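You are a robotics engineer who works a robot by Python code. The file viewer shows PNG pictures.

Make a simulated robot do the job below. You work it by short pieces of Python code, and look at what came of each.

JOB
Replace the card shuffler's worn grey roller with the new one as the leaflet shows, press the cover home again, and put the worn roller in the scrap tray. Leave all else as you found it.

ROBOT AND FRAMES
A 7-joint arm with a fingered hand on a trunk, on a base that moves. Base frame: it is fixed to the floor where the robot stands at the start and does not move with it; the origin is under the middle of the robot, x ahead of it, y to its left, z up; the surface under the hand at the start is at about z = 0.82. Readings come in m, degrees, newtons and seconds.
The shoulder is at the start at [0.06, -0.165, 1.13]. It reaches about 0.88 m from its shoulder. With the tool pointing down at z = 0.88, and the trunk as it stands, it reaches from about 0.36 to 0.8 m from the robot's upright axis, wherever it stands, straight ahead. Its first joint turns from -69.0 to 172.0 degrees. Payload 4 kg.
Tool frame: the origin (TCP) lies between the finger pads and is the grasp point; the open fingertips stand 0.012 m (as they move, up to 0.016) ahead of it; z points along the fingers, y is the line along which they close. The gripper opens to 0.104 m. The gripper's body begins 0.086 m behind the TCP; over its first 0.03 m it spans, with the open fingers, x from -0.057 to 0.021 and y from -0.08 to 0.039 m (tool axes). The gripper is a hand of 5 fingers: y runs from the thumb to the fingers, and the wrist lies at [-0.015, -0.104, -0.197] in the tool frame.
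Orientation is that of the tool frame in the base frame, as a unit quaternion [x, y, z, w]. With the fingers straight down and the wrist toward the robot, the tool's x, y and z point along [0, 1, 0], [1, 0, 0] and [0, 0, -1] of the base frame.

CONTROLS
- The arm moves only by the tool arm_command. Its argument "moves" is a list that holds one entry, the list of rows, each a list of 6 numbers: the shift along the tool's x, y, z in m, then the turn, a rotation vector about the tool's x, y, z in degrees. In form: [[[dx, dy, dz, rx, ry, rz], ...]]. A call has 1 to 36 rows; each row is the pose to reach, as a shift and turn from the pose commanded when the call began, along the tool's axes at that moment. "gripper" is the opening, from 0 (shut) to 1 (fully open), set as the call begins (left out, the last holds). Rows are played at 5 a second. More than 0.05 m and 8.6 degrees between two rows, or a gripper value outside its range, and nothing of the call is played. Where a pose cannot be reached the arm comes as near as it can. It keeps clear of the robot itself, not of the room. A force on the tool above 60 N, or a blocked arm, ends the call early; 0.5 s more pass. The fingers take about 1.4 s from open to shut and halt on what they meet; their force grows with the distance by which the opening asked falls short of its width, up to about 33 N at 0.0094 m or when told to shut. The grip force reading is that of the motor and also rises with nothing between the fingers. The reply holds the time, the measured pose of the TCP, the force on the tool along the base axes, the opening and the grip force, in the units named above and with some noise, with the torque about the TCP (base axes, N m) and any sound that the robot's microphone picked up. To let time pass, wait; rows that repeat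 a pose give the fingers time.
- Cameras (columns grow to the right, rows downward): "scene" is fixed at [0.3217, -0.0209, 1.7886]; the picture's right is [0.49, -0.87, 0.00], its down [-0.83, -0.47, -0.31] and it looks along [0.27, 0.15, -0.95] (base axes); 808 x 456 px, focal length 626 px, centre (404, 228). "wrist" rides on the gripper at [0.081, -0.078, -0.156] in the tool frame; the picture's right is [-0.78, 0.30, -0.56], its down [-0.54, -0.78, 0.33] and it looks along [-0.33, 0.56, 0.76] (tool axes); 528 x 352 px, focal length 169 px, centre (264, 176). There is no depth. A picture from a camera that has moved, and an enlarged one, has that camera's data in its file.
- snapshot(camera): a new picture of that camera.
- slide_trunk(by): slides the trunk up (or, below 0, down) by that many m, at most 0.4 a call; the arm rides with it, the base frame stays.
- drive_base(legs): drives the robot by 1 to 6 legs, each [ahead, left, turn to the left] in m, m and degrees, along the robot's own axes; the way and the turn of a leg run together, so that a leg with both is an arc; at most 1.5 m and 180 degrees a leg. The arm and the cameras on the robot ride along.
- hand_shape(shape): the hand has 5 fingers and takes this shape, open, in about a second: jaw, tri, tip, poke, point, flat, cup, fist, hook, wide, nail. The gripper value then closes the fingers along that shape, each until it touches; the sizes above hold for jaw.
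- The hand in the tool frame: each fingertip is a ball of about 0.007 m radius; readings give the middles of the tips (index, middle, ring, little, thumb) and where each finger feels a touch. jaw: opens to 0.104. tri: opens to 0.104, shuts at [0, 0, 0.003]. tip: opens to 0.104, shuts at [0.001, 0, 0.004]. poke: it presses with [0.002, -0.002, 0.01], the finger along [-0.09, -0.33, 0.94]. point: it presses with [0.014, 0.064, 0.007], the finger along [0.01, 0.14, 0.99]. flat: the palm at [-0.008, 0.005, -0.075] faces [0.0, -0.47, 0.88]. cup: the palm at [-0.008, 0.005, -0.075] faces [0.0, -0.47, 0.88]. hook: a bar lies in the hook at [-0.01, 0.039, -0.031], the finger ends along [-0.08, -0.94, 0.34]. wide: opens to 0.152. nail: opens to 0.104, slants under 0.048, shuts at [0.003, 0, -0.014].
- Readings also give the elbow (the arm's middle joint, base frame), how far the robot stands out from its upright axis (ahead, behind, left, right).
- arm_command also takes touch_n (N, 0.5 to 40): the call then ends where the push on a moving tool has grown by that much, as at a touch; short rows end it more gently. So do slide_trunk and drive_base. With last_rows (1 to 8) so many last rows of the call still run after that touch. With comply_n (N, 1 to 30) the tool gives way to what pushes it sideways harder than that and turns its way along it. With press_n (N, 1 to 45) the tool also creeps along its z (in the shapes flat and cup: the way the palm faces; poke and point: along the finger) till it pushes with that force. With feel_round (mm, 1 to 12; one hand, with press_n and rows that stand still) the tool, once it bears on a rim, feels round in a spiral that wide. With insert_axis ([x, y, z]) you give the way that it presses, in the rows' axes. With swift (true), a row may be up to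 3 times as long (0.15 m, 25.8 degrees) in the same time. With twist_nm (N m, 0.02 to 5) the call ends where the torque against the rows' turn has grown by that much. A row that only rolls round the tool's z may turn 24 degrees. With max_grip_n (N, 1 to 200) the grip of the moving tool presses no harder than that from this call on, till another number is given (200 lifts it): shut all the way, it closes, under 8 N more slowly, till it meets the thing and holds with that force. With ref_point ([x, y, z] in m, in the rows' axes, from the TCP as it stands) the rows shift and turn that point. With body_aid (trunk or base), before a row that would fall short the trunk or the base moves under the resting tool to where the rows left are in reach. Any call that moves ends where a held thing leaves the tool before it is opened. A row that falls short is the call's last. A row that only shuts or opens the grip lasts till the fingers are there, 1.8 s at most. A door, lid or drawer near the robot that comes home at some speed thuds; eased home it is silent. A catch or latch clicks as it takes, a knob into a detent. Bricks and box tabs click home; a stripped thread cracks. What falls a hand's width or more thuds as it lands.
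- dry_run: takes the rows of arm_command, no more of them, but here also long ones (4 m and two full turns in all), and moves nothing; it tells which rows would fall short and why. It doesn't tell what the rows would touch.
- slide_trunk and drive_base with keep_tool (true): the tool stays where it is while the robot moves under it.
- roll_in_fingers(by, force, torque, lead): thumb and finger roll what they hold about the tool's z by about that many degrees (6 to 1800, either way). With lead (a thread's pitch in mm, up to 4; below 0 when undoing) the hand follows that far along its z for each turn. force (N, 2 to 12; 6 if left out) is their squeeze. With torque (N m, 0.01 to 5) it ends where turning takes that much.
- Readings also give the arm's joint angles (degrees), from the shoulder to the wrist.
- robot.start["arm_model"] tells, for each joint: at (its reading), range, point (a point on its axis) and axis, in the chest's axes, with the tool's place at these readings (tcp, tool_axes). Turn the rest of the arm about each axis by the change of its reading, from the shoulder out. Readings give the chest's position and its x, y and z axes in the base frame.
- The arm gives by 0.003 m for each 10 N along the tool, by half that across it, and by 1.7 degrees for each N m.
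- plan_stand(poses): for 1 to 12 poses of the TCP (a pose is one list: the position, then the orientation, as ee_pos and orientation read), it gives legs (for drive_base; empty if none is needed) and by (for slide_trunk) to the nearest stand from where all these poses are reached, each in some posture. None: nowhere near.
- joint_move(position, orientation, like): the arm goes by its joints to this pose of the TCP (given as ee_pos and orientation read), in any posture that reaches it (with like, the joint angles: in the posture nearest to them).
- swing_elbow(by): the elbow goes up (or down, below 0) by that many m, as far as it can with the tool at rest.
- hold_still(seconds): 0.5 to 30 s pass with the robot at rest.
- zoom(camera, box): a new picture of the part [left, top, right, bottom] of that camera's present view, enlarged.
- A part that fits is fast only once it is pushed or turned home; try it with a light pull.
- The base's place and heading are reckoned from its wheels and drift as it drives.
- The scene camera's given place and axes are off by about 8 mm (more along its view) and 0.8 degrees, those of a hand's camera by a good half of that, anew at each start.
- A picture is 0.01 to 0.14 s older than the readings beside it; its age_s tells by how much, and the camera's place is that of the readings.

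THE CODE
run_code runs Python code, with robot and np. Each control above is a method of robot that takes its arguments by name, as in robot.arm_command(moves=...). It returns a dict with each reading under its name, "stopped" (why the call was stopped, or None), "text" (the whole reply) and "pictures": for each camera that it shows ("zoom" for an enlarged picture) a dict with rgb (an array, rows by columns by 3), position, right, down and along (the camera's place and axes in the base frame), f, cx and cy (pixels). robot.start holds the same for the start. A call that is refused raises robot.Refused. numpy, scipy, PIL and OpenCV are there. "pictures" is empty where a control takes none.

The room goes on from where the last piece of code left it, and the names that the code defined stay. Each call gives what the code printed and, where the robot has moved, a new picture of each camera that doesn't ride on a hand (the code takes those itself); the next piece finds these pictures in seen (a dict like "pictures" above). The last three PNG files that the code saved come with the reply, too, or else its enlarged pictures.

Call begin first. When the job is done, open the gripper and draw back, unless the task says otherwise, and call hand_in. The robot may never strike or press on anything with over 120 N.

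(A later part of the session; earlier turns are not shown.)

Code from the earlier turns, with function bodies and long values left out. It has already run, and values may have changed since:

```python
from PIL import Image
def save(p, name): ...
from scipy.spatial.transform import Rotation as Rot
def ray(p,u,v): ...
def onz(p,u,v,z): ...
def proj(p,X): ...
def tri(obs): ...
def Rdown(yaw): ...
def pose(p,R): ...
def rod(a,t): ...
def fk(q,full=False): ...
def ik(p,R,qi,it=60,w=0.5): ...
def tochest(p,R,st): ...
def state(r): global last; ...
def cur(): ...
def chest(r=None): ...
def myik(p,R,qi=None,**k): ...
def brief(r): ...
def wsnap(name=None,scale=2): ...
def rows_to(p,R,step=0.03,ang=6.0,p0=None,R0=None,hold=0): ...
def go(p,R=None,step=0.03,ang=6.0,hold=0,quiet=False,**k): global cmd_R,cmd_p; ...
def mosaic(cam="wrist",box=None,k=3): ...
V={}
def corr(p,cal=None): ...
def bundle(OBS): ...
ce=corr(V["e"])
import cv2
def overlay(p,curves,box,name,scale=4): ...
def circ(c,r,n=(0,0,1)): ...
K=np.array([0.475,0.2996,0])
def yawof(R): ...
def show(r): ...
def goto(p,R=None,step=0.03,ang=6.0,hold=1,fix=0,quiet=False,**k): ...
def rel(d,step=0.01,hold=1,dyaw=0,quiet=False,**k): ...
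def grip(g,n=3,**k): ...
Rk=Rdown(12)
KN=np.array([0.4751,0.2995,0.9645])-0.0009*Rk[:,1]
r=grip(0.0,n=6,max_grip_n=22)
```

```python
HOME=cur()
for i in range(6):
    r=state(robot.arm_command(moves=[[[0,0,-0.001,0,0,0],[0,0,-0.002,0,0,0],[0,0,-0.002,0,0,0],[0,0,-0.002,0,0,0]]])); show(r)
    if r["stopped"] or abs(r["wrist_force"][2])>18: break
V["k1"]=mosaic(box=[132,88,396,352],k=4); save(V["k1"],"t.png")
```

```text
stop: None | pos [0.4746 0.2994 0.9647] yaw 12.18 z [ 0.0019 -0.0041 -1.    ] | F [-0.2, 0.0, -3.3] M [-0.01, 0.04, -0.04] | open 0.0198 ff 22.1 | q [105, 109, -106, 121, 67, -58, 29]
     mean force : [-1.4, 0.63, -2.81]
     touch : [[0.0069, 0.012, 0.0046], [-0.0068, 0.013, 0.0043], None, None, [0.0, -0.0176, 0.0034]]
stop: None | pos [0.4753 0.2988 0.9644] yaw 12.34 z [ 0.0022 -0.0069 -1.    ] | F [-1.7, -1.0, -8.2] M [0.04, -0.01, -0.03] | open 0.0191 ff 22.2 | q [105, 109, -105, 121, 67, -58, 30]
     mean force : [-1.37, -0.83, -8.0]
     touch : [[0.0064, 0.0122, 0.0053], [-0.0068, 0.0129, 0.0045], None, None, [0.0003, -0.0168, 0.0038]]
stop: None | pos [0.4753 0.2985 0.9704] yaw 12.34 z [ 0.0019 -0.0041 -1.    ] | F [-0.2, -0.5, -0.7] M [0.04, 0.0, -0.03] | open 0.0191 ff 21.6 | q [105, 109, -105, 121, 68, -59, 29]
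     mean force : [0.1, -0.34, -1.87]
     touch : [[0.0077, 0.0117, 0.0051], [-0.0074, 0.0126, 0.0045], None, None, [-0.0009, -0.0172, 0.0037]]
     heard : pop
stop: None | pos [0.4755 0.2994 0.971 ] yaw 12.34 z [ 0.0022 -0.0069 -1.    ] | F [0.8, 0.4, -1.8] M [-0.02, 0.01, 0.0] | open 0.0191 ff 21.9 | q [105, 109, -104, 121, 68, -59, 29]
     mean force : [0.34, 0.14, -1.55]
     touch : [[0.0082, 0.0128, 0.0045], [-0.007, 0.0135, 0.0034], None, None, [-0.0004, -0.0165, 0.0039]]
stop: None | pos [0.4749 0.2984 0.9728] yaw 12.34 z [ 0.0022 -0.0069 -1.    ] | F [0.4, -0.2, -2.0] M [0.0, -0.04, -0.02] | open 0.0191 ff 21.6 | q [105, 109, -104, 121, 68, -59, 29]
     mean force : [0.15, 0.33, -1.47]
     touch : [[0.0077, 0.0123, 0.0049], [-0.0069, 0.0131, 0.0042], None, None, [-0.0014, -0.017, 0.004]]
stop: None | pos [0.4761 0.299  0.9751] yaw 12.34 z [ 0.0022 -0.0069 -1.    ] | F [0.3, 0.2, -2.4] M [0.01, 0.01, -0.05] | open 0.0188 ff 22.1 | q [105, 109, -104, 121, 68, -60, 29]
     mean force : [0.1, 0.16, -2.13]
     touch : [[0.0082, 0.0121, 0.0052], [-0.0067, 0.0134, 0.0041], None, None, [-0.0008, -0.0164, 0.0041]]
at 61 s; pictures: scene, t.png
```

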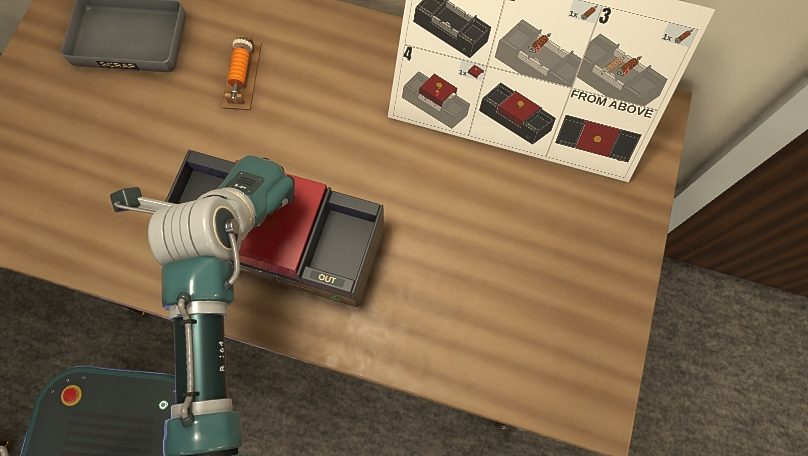

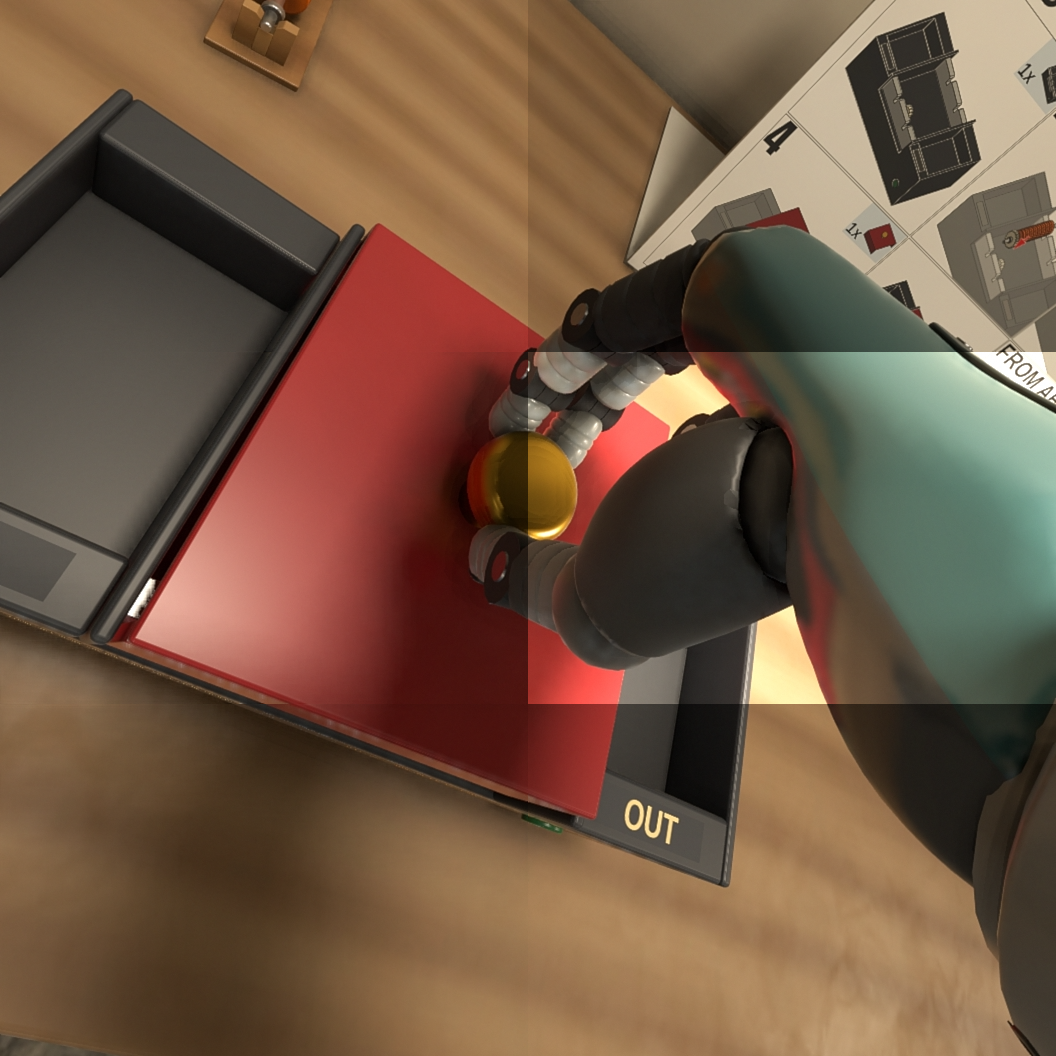

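```python
p,R=cur()
r=goto([HOME[0][0],HOME[0][1],1.04],Rk,step=0.008,touch_n=6)
PARK=np.array([0.40,0.63,0.893])
for z in (1.04,0.893):
    q,e,pts=myik([PARK[0],PARK[1],z],Rk); print(np.round(q),e)
V["k2"]=mosaic(box=[0,88,396,352],k=4); save(V["k2"],"t.png")
```

```text
stop: None | pos [0.4724 0.2997 1.0398] yaw 11.77 z [-0.0018  0.0041 -1.    ] | F [0.7, -0.3, -2.4] M [0.03, 0.01, 0.04] | open 0.0191 ff 21.8 | q [111, 108, -97, 121, 75, -71, 27]
     touch : [[0.0059, 0.0109, 0.0052], [-0.0082, 0.0134, 0.0052], None, None, [-0.001, -0.015, 0.0031]]
[ 107.   52. -100.  132.   64.  -87.   93.] 2.843855729397484e-16
[  87.   51. -108.  129.   38.  -81.  101.] 3.5798254088987493e-16
at 64 s; pictures: scene, t.png
```

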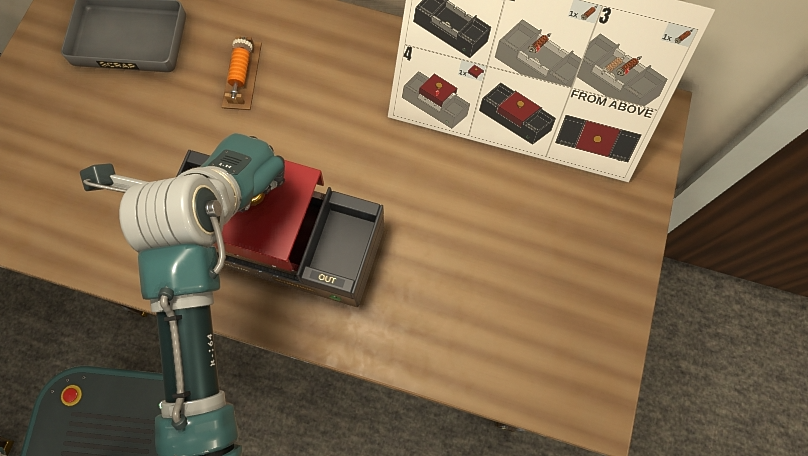

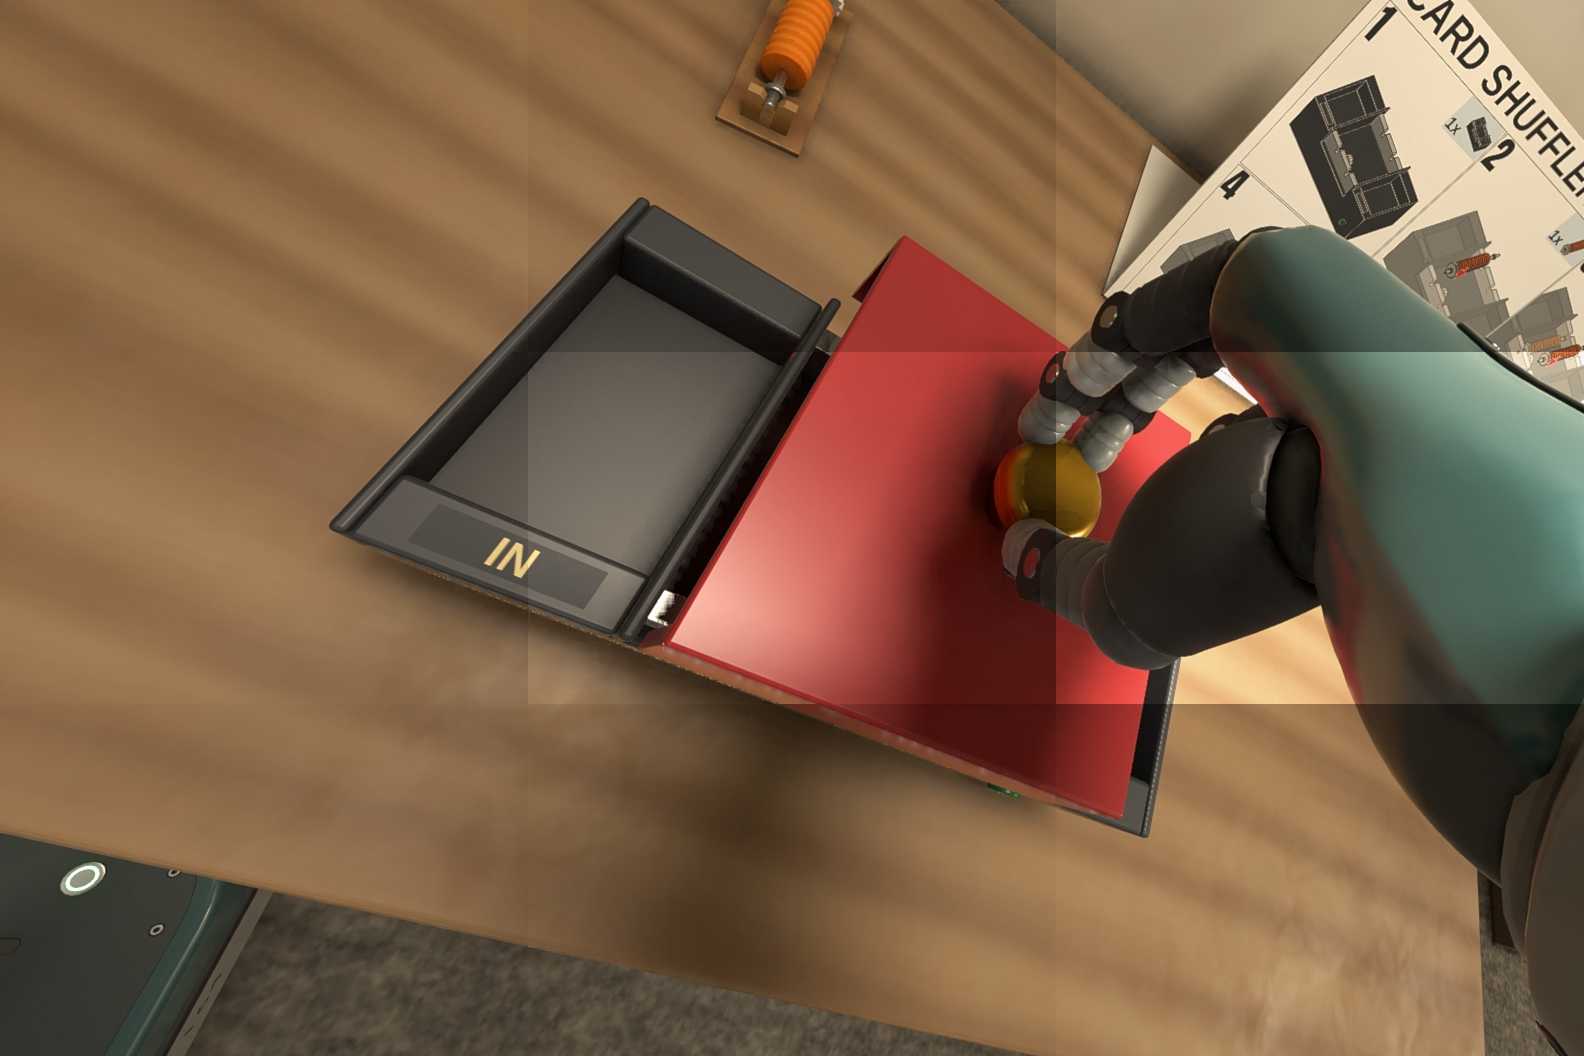

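```python
r=goto([PARK[0],PARK[1],1.04],Rk,step=0.025)
r=goto([PARK[0],PARK[1],0.915],Rk,step=0.02)
V["k3"]=mosaic(box=[0,88,396,352],k=4); save(V["k3"],"t.png")
r=goto([PARK[0],PARK[1],0.882],Rk,step=0.003,touch_n=3)
```

```text
stop: None | pos [0.4012 0.6304 1.0414] yaw 11.77 z [-0.0018  0.0041 -1.    ] | F [0.7, 1.1, -2.0] M [0.02, -0.01, 0.04] | open 0.019 ff 22.0 | q [107, 52, -98, 133, 64, -89, 93]
     touch : [[0.0061, 0.0118, 0.0051], [-0.0069, 0.0142, 0.0046], None, None, [-0.0018, -0.0149, 0.0031]]
stop: None | pos [0.3998 0.6297 0.9134] yaw 12.34 z [ 0.0016 -0.0013 -1.    ] | F [-0.4, -0.2, -2.7] M [0.02, -0.05, -0.02] | open 0.0192 ff 21.6 | q [89, 51, -108, 131, 40, -82, 101]
     touch : [[0.0067, 0.0107, 0.0045], [-0.0069, 0.0138, 0.0051], None, None, [-0.0005, -0.0144, 0.0031]]
stop: stopped in row 7: the force on the tool changed by as much as was asked; the commanded pose now lies on the row's line, as far along as the tool got | pos [0.3996 0.6296 0.8985] yaw 12.18 z [ 0.0047 -0.0038 -1.    ] | F [0.2, 0.5, -1.0] M [0.04, -0.05, 0.04] | open 0.0183 ff 22.1 | q [87, 51, -109, 130, 37, -81, 102]
     touch : [[0.007, 0.0101, 0.0045], [-0.0067, 0.0134, 0.0074], None, None, [0.0003, -0.0148, 0.0037]]
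     stopped in row 7 : the force on the tool changed by as much as was asked; the commanded pose now lies on the row's line, as far along as the tool got
at 71 s; pictures: scene, t.png
```

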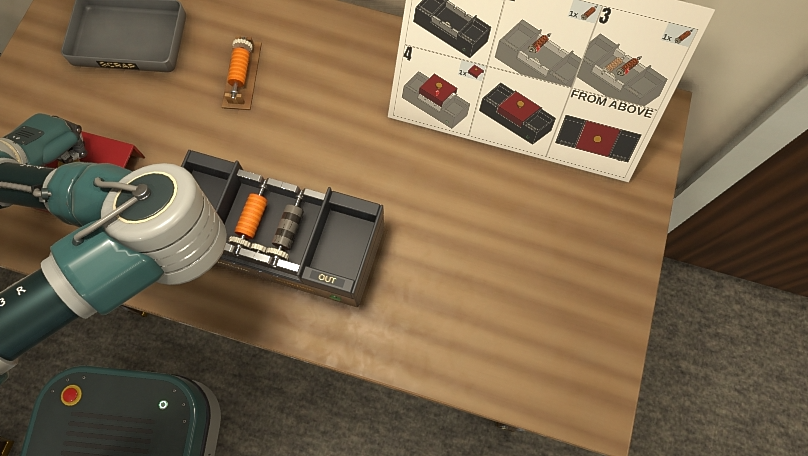

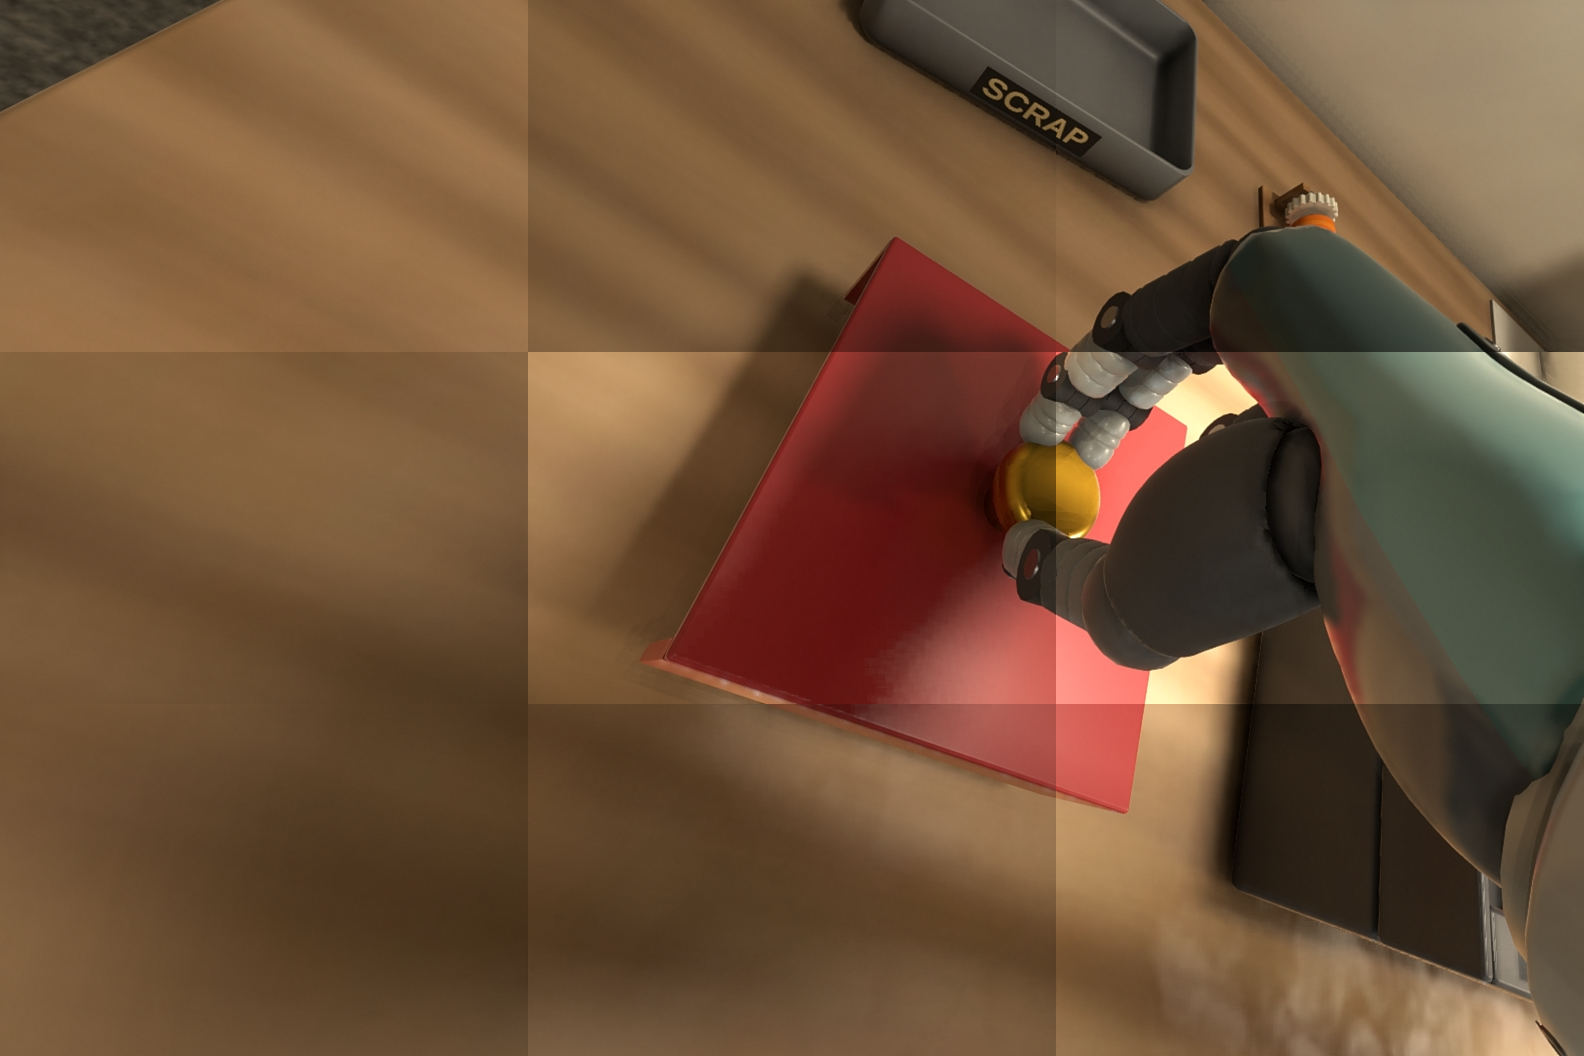

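```python
for i in range(6):
    r=state(robot.arm_command(moves=[[[0,0,0.001,0,0,0],[0,0,0.002,0,0,0],[0,0,0.002,0,0,0],[0,0,0.002,0,0,0]]])); show(r)
    if r["stopped"] or r["mean force"][2]>3.5: break
V["k4"]=mosaic(box=[132,88,396,352],k=4); save(V["k4"],"t.png")
```

```text
stop: None | pos [0.3996 0.6297 0.8983] yaw 12.18 z [ 0.0044 -0.001  -1.    ] | F [0.1, 0.0, 3.7] M [0.0, -0.06, 0.0] | open 0.0187 ff 22.2 | q [87, 51, -109, 130, 37, -81, 102]
     mean force : [-0.27, 0.35, 3.43]
     touch : [[0.0066, 0.0099, 0.0048], [-0.0047, 0.0132, 0.0069], None, None, [-0.0009, -0.016, 0.0045]]
stop: None | pos [0.3997 0.6298 0.8981] yaw 12.50 z [ 0.0069  0.0022 -1.    ] | F [-1.9, 0.6, 7.6] M [0.01, -0.1, -0.02] | open 0.0188 ff 21.8 | q [87, 51, -109, 130, 37, -81, 102]
     mean force : [-1.25, 0.19, 7.03]
     touch : [[0.0073, 0.0096, 0.0044], [-0.0049, 0.0133, 0.0066], None, None, [0.0001, -0.0165, 0.004]]
at 73 s; pictures: scene, t.png
```

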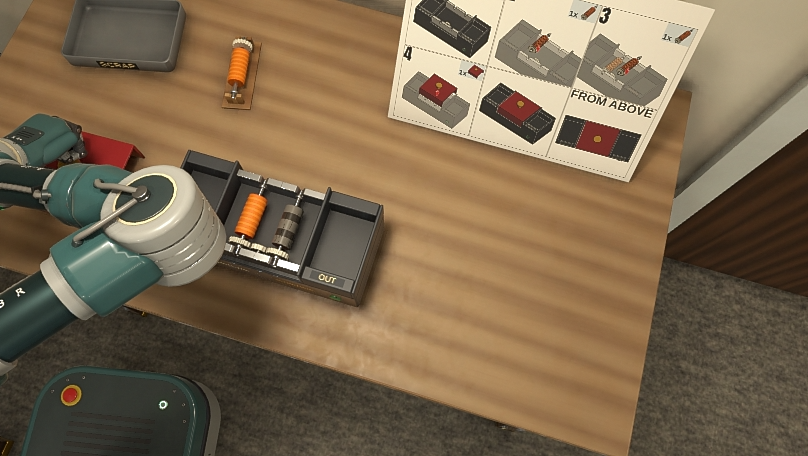

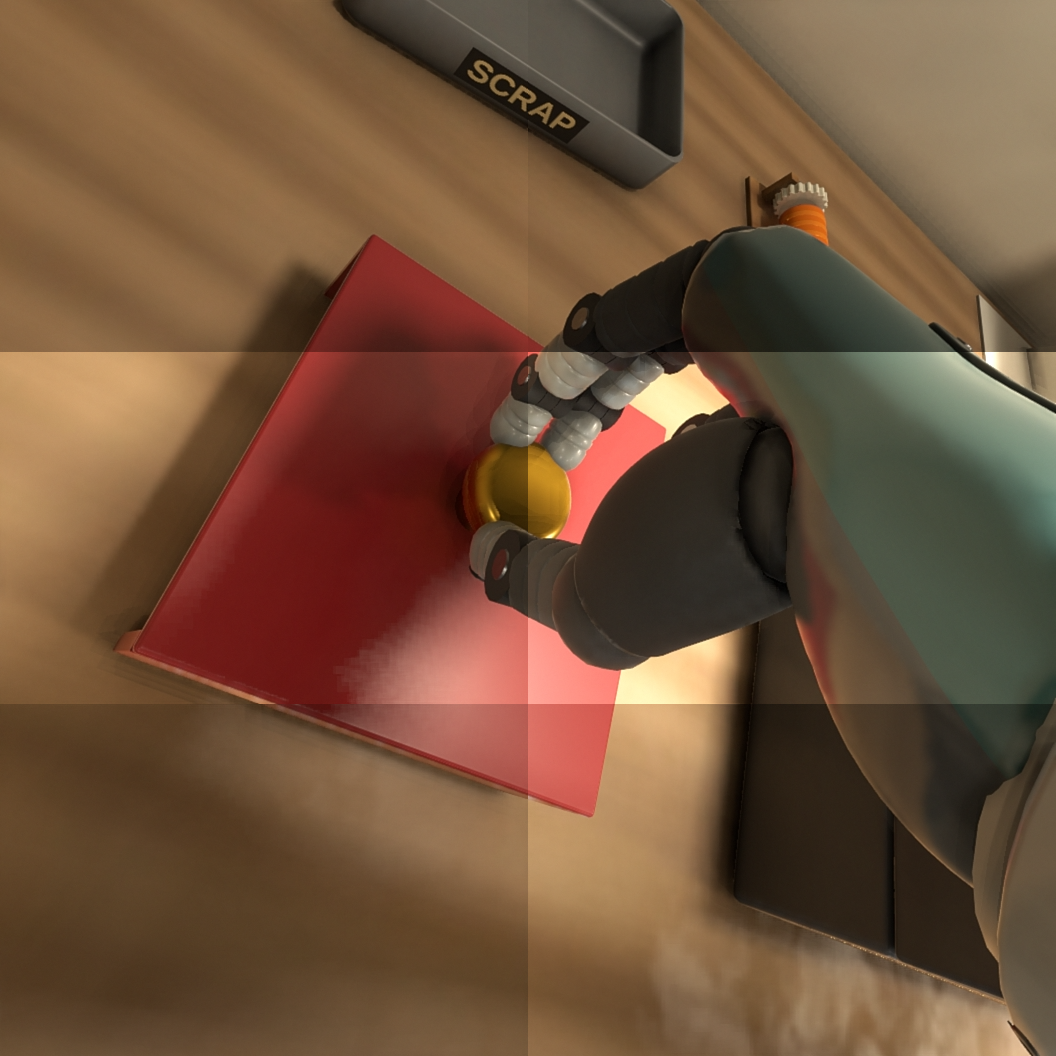

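```python
r=state(robot.arm_command(moves=[[[0,0,-0.003,0,0,0]]*2])); show(r)
r=grip(0.55,n=4)
r=goto([PARK[0],PARK[1],1.03],Rk,step=0.02)
V["p0"]=mosaic(box=[0,88,396,352],k=4); save(V["p0"],"p0.png")
r=goto([0.52,0.24,1.03],Rk,hold=3)
V["f"]=mosaic(box=[0,88,396,352],k=4); save(V["f"],"f.png")
r=goto([0.53,0.33,1.03],Rdown(102),hold=3)
V["g"]=mosaic(box=[0,88,396,352],k=4); save(V["g"],"g.png")
```

```text
stop: None | pos [0.3997 0.6298 0.8983] yaw 12.34 z [ 0.0031 -0.0025 -1.    ] | F [-1.6, 0.2, 2.0] M [0.01, -0.04, 0.01] | open 0.0188 ff 21.8 | q [87, 51, -108, 130, 37, -81, 102]
     touch : [[0.0068, 0.0097, 0.0049], [-0.0064, 0.013, 0.0069], None, None, [0.0003, -0.0162, 0.0046]]
stop: None | pos [0.4    0.6289 0.8985] yaw 12.34 z [ 0.0019 -0.0041 -1.    ] | F [-0.3, 0.0, 0.5] M [0.03, 0.03, -0.02] | open 0.0572 ff 0.1 | q [87, 51, -108, 130, 37, -81, 102]
     mean force : [0.0, 0.05, 0.46]
   tips [[0.0095, 0.0346, 0.0041], [-0.0094, 0.0352, 0.0036], [-0.0251, -0.0069, -0.0559], [-0.0358, -0.0084, -0.0621], [-0.0003, -0.0375, 0.0031]]
stop: None | pos [0.4015 0.6314 1.0287] yaw 11.77 z [ 0.  0. -1.] | F [-0.2, 0.0, -0.1] M [-0.01, -0.01, 0.03] | open 0.0573 ff 0.0 | q [103, 52, -98, 133, 60, -89, 94]
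stop: None | pos [0.5194 0.2373 1.0316] yaw 11.77 z [ 0.0028  0.0003 -1.    ] | F [0.2, 0.0, -0.8] M [0.02, -0.02, -0.02] | open 0.0573 ff 0.0 | q [103, 106, -94, 106, 80, -63, 14]
     mean force : [0.12, -0.33, 0.26]
stop: None | pos [0.5295 0.3322 1.0293] yaw 102.17 z [-0.0044  0.0036 -1.    ] | F [0.0, -0.7, 0.5] M [0.02, 0.01, 0.02] | open 0.0573 ff 0.1 | q [102, 81, -100, 76, 128, -88, -84]
     mean force : [-0.08, -0.07, 0.08]
at 85 s; pictures: scene, p0.png, f.png, g.png
```

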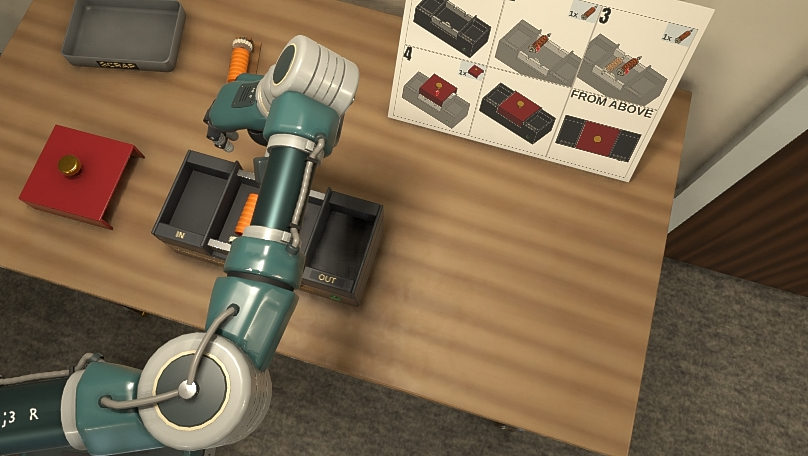

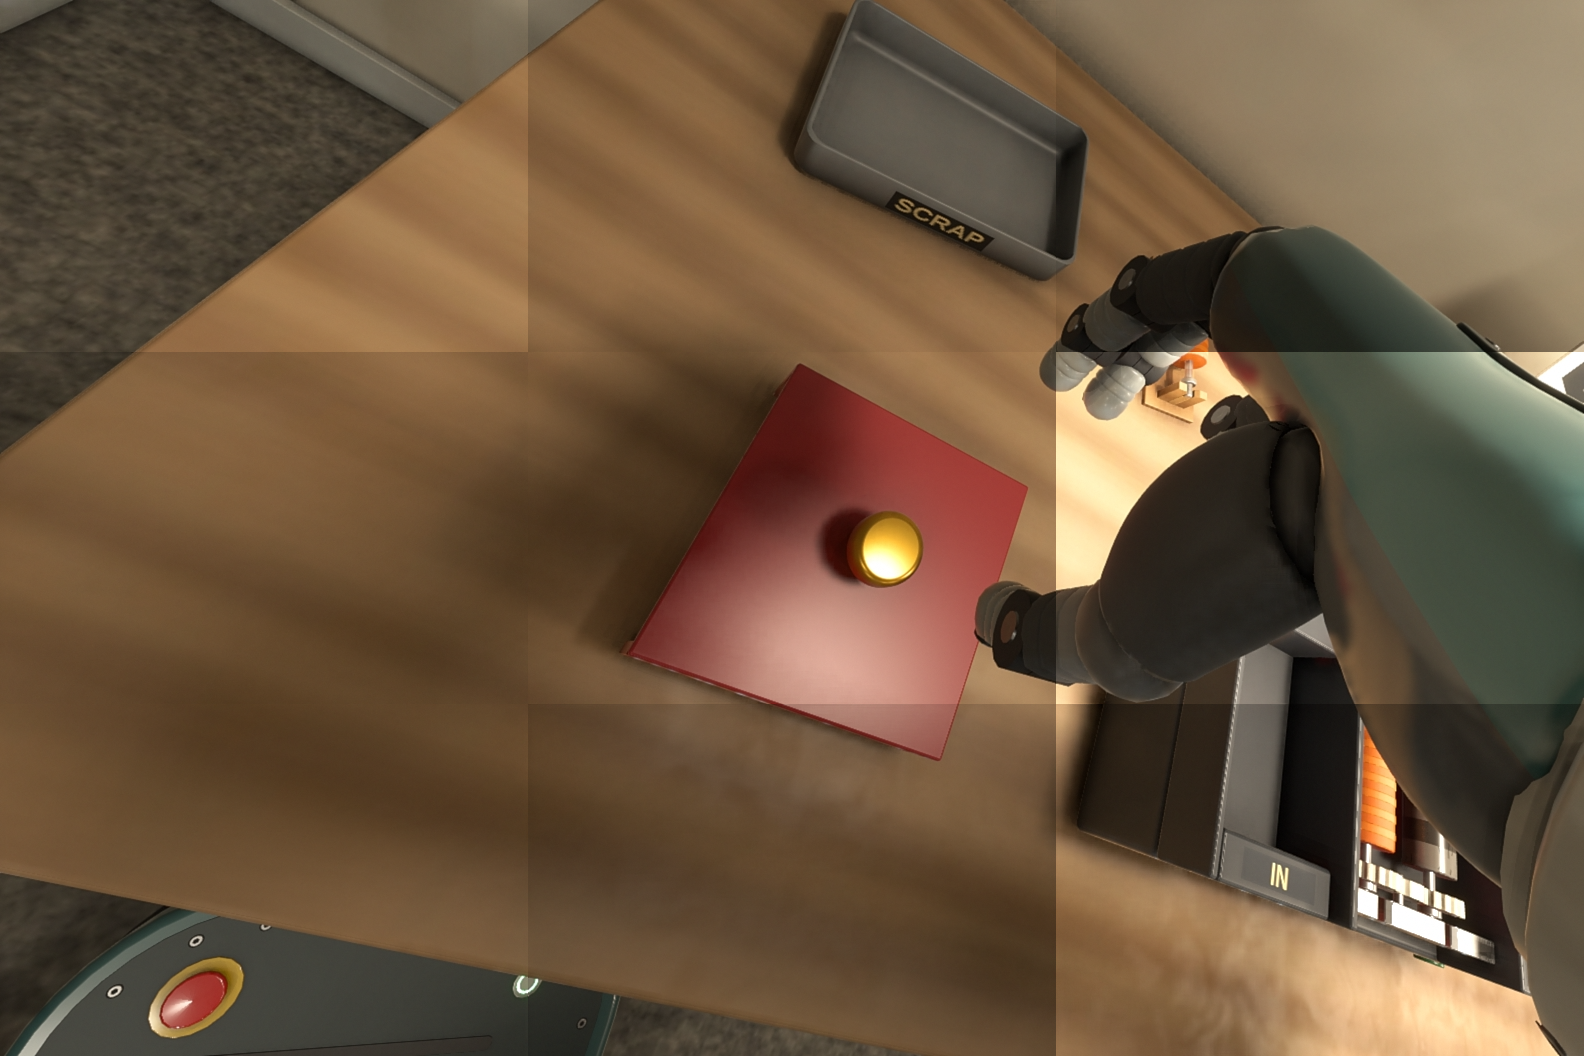

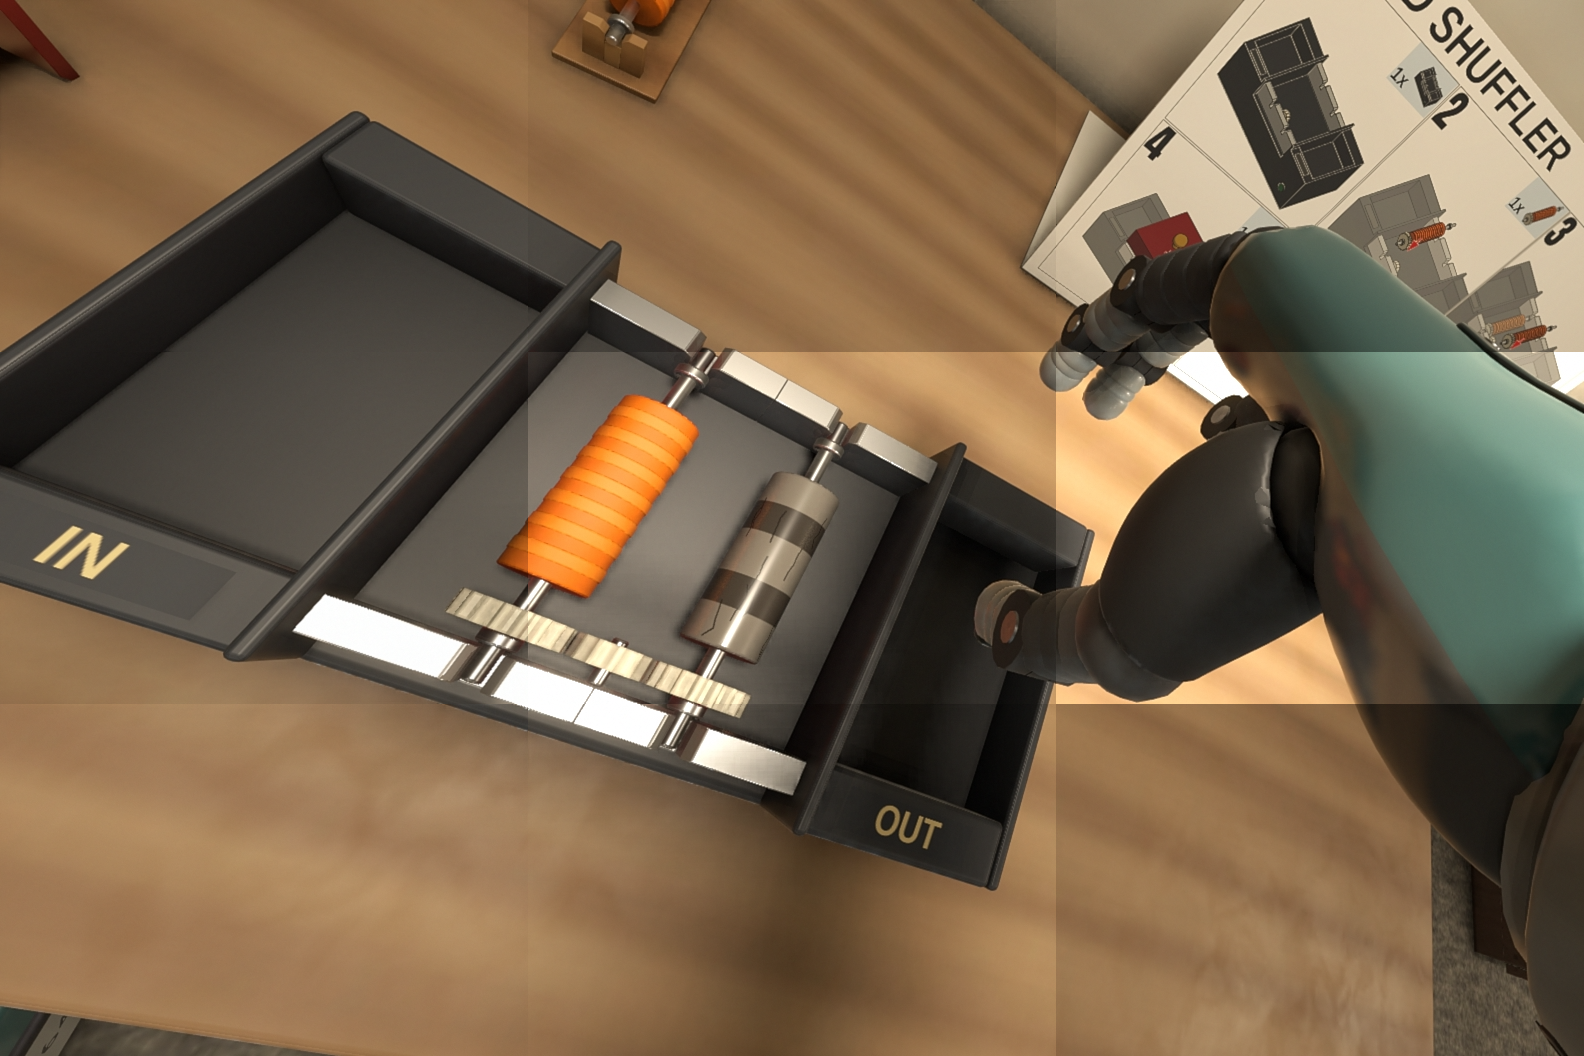

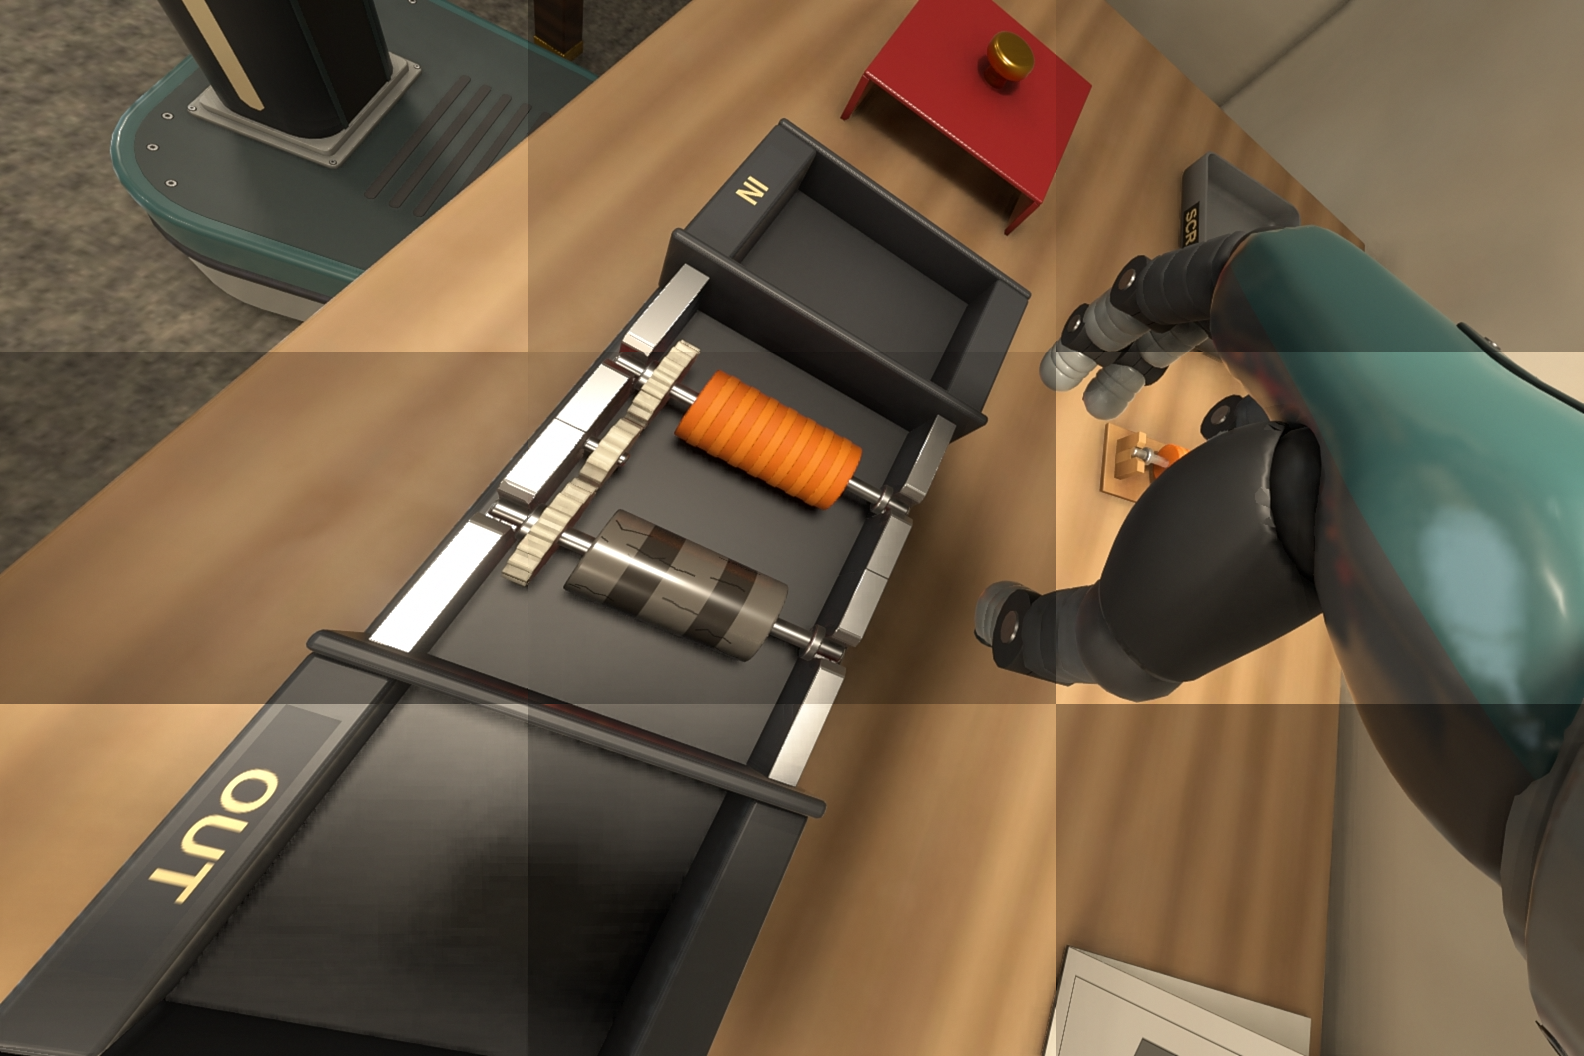

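```python
C0=np.array([0.4752,0.2995,0]); U=np.array([np.cos(np.radians(12)),np.sin(np.radians(12)),0]); VV=np.array([-U[1],U[0],0]); Z=np.array([0,0,1.])
def S(u,v,z): return C0+u*U+v*VV+z*Z
def toS(X): d=X-C0; return np.array([d@U,d@VV,d[2]])
O2=dict(fpi=[("f",592,688),("g",586,432)],fpo=[("f",574,722),("g",557,420)],bpo=[("f",787,380),("g",888,579)],bpi=[("f",776,398),("g",867,571)],
 gf=[("f",672,743),("g",495,511)],gb=[("f",841,427),("g",842,656)],of=[("f",478,680),("g",618,362)],ob=[("f",708,353),("g",906,511)],
 wallRF=[("f",800,829),("g",312,640)],wallRB=[("f",962,446),("g",822,806)],wallLF=[("f",229,653),("g",678,232)],wallLB=[("f",614,244),("g",984,418)])
for k,o in O2.items():
    X,e=tri([(corr(V[n]),u,v) for n,u,v in o]); print(k,toS(X),np.round(e,1).tolist())
for n,b in (("f",(420,330,980,820)),("g",(440,320,1000,760))):
    overlay(corr(V[n]),[],b,n+"c.png",scale=2)
```

```text
fpi [-0.0518  0.0011  0.9205] [[-0.3, 1.3], [1.2, 0.2]]
fpo [-0.0608  0.0004  0.9209] [[-0.1, 0.7], [0.6, 0.1]]
bpo [0.0628 0.0009 0.9215] [[-0.1, 0.6], [0.7, 0.1]]
bpi [0.0547 0.0007 0.9197] [[-0.3, 1.3], [1.4, 0.1]]
gf [-0.059  -0.0292  0.9103] [[-0.3, 1.8], [2.0, 0.2]]
gb [ 0.0623 -0.0281  0.908 ] [[0.3, -0.8], [-1.0, -0.0]]
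of [-0.0591  0.0287  0.9128] [[-0.2, 0.7], [0.6, 0.1]]
ob [0.0611 0.0305 0.9108] [[-0.0, 0.4], [0.4, 0.1]]
wallRF [-0.068  -0.0724  0.9346] [[-0.2, 3.3], [4.8, 0.1]]
wallRB [ 0.0681 -0.0707  0.9383] [[-0.1, 0.7], [1.0, 0.0]]
wallLF [-0.0685  0.0755  0.9314] [[-0.8, 1.8], [1.1, 0.3]]
wallLB [0.068  0.0731 0.9378] [[-0.6, 2.5], [2.1, 0.2]]
at 85 s; pictures: fc.png, gc.png
```

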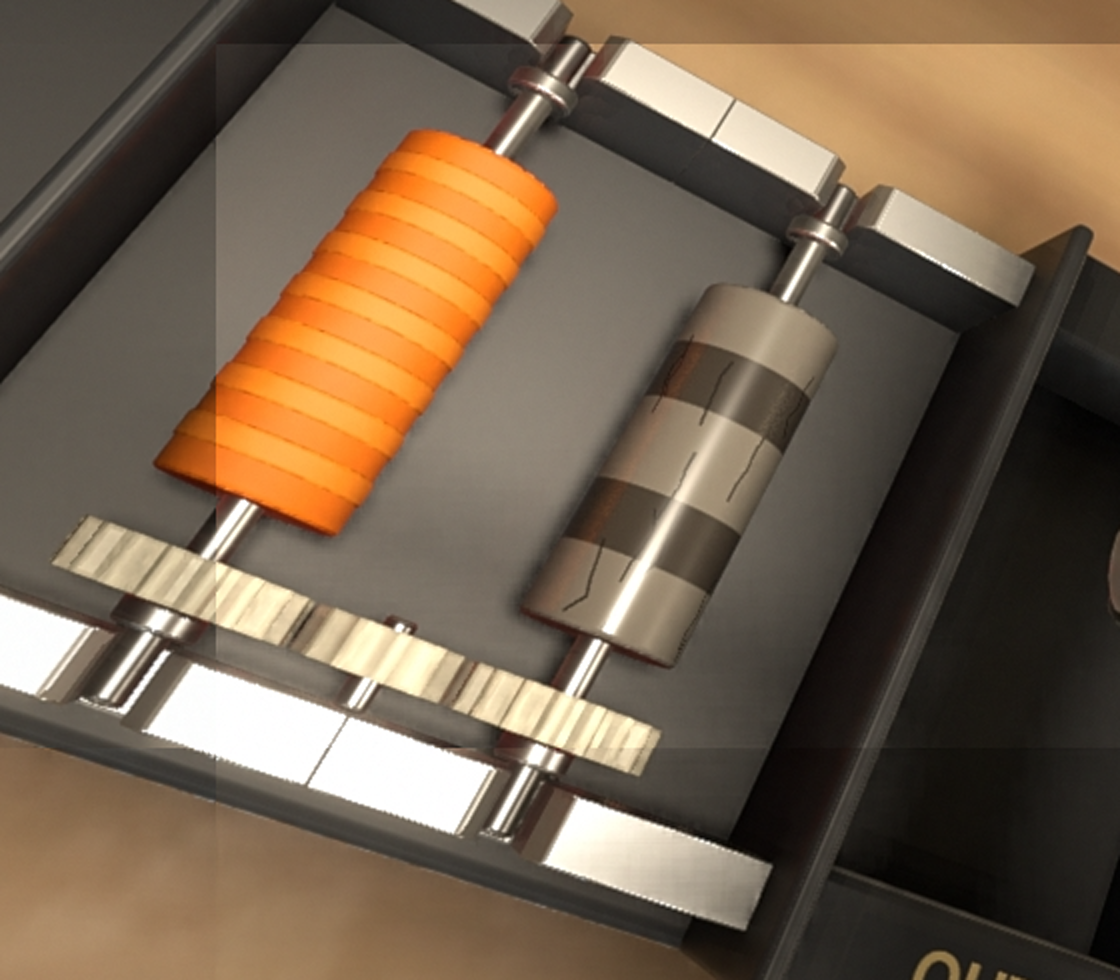

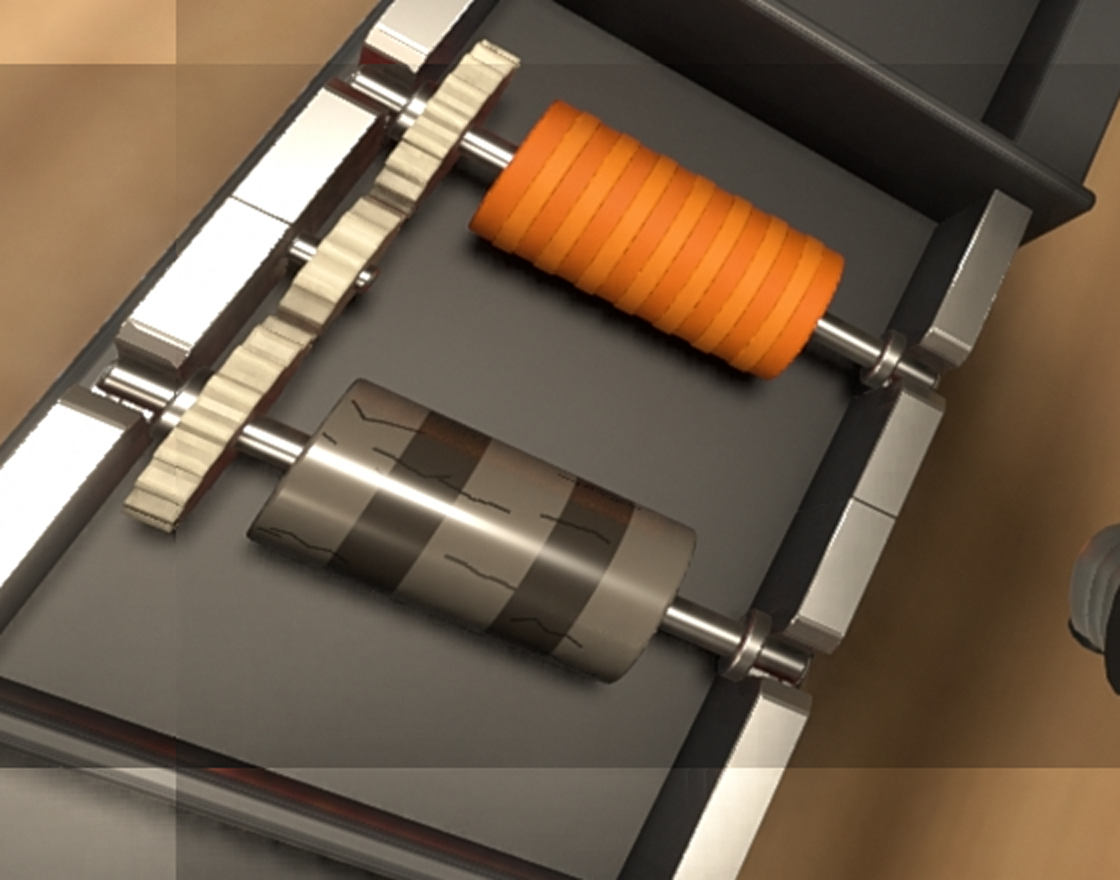

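```python
r=goto([0.58,0.48,1.08],Rdown(20))
r=goto([0.68,0.49,1.0],Rdown(20),hold=3)
V["r1"]=mosaic(box=[132,88,264,264],k=4); save(V["r1"],"r1.png")
r=goto([0.70,0.52,0.97],Rdown(-65),hold=3,gripper=0.4)
V["r2"]=mosaic(box=[132,132,396,308],k=4); save(V["r2"],"r2.png")
z=robot.zoom(camera="scene",box=[140,0,320,101])["pictures"]["zoom"]; save(z,"z.png")
```

```text
stop: None | pos [0.5793 0.4789 1.0798] yaw 19.95 z [ 0.0005 -0.0028 -1.    ] | F [-0.1, 0.4, 0.5] M [0.06, -0.01, -0.01] | open 0.0573 ff 0.1 | q [115, 73, -106, 104, 76, -66, 39]
stop: None | pos [0.6809 0.491  0.9997] yaw 19.95 z [ 0.0016 -0.0011 -1.    ] | F [-0.3, 0.5, 0.4] M [0.01, 0.01, 0.02] | open 0.0573 ff 0.1 | q [101, 60, -107, 80, 78, -50, 30]
     mean force : [0.38, 0.12, 0.05]
stop: None | pos [0.6995 0.5208 0.9709] yaw -64.93 z [ 0.0015  0.0024 -1.    ] | F [0.0, -0.3, -0.5] M [0.01, 0.02, 0.01] | open 0.0415 ff 0.1 | q [95, 31, -109, 51, 69, -92, 111]
     mean force : [-0.35, 0.31, -0.01]
at 94 s; pictures: scene, r1.png, r2.png, z.png
```

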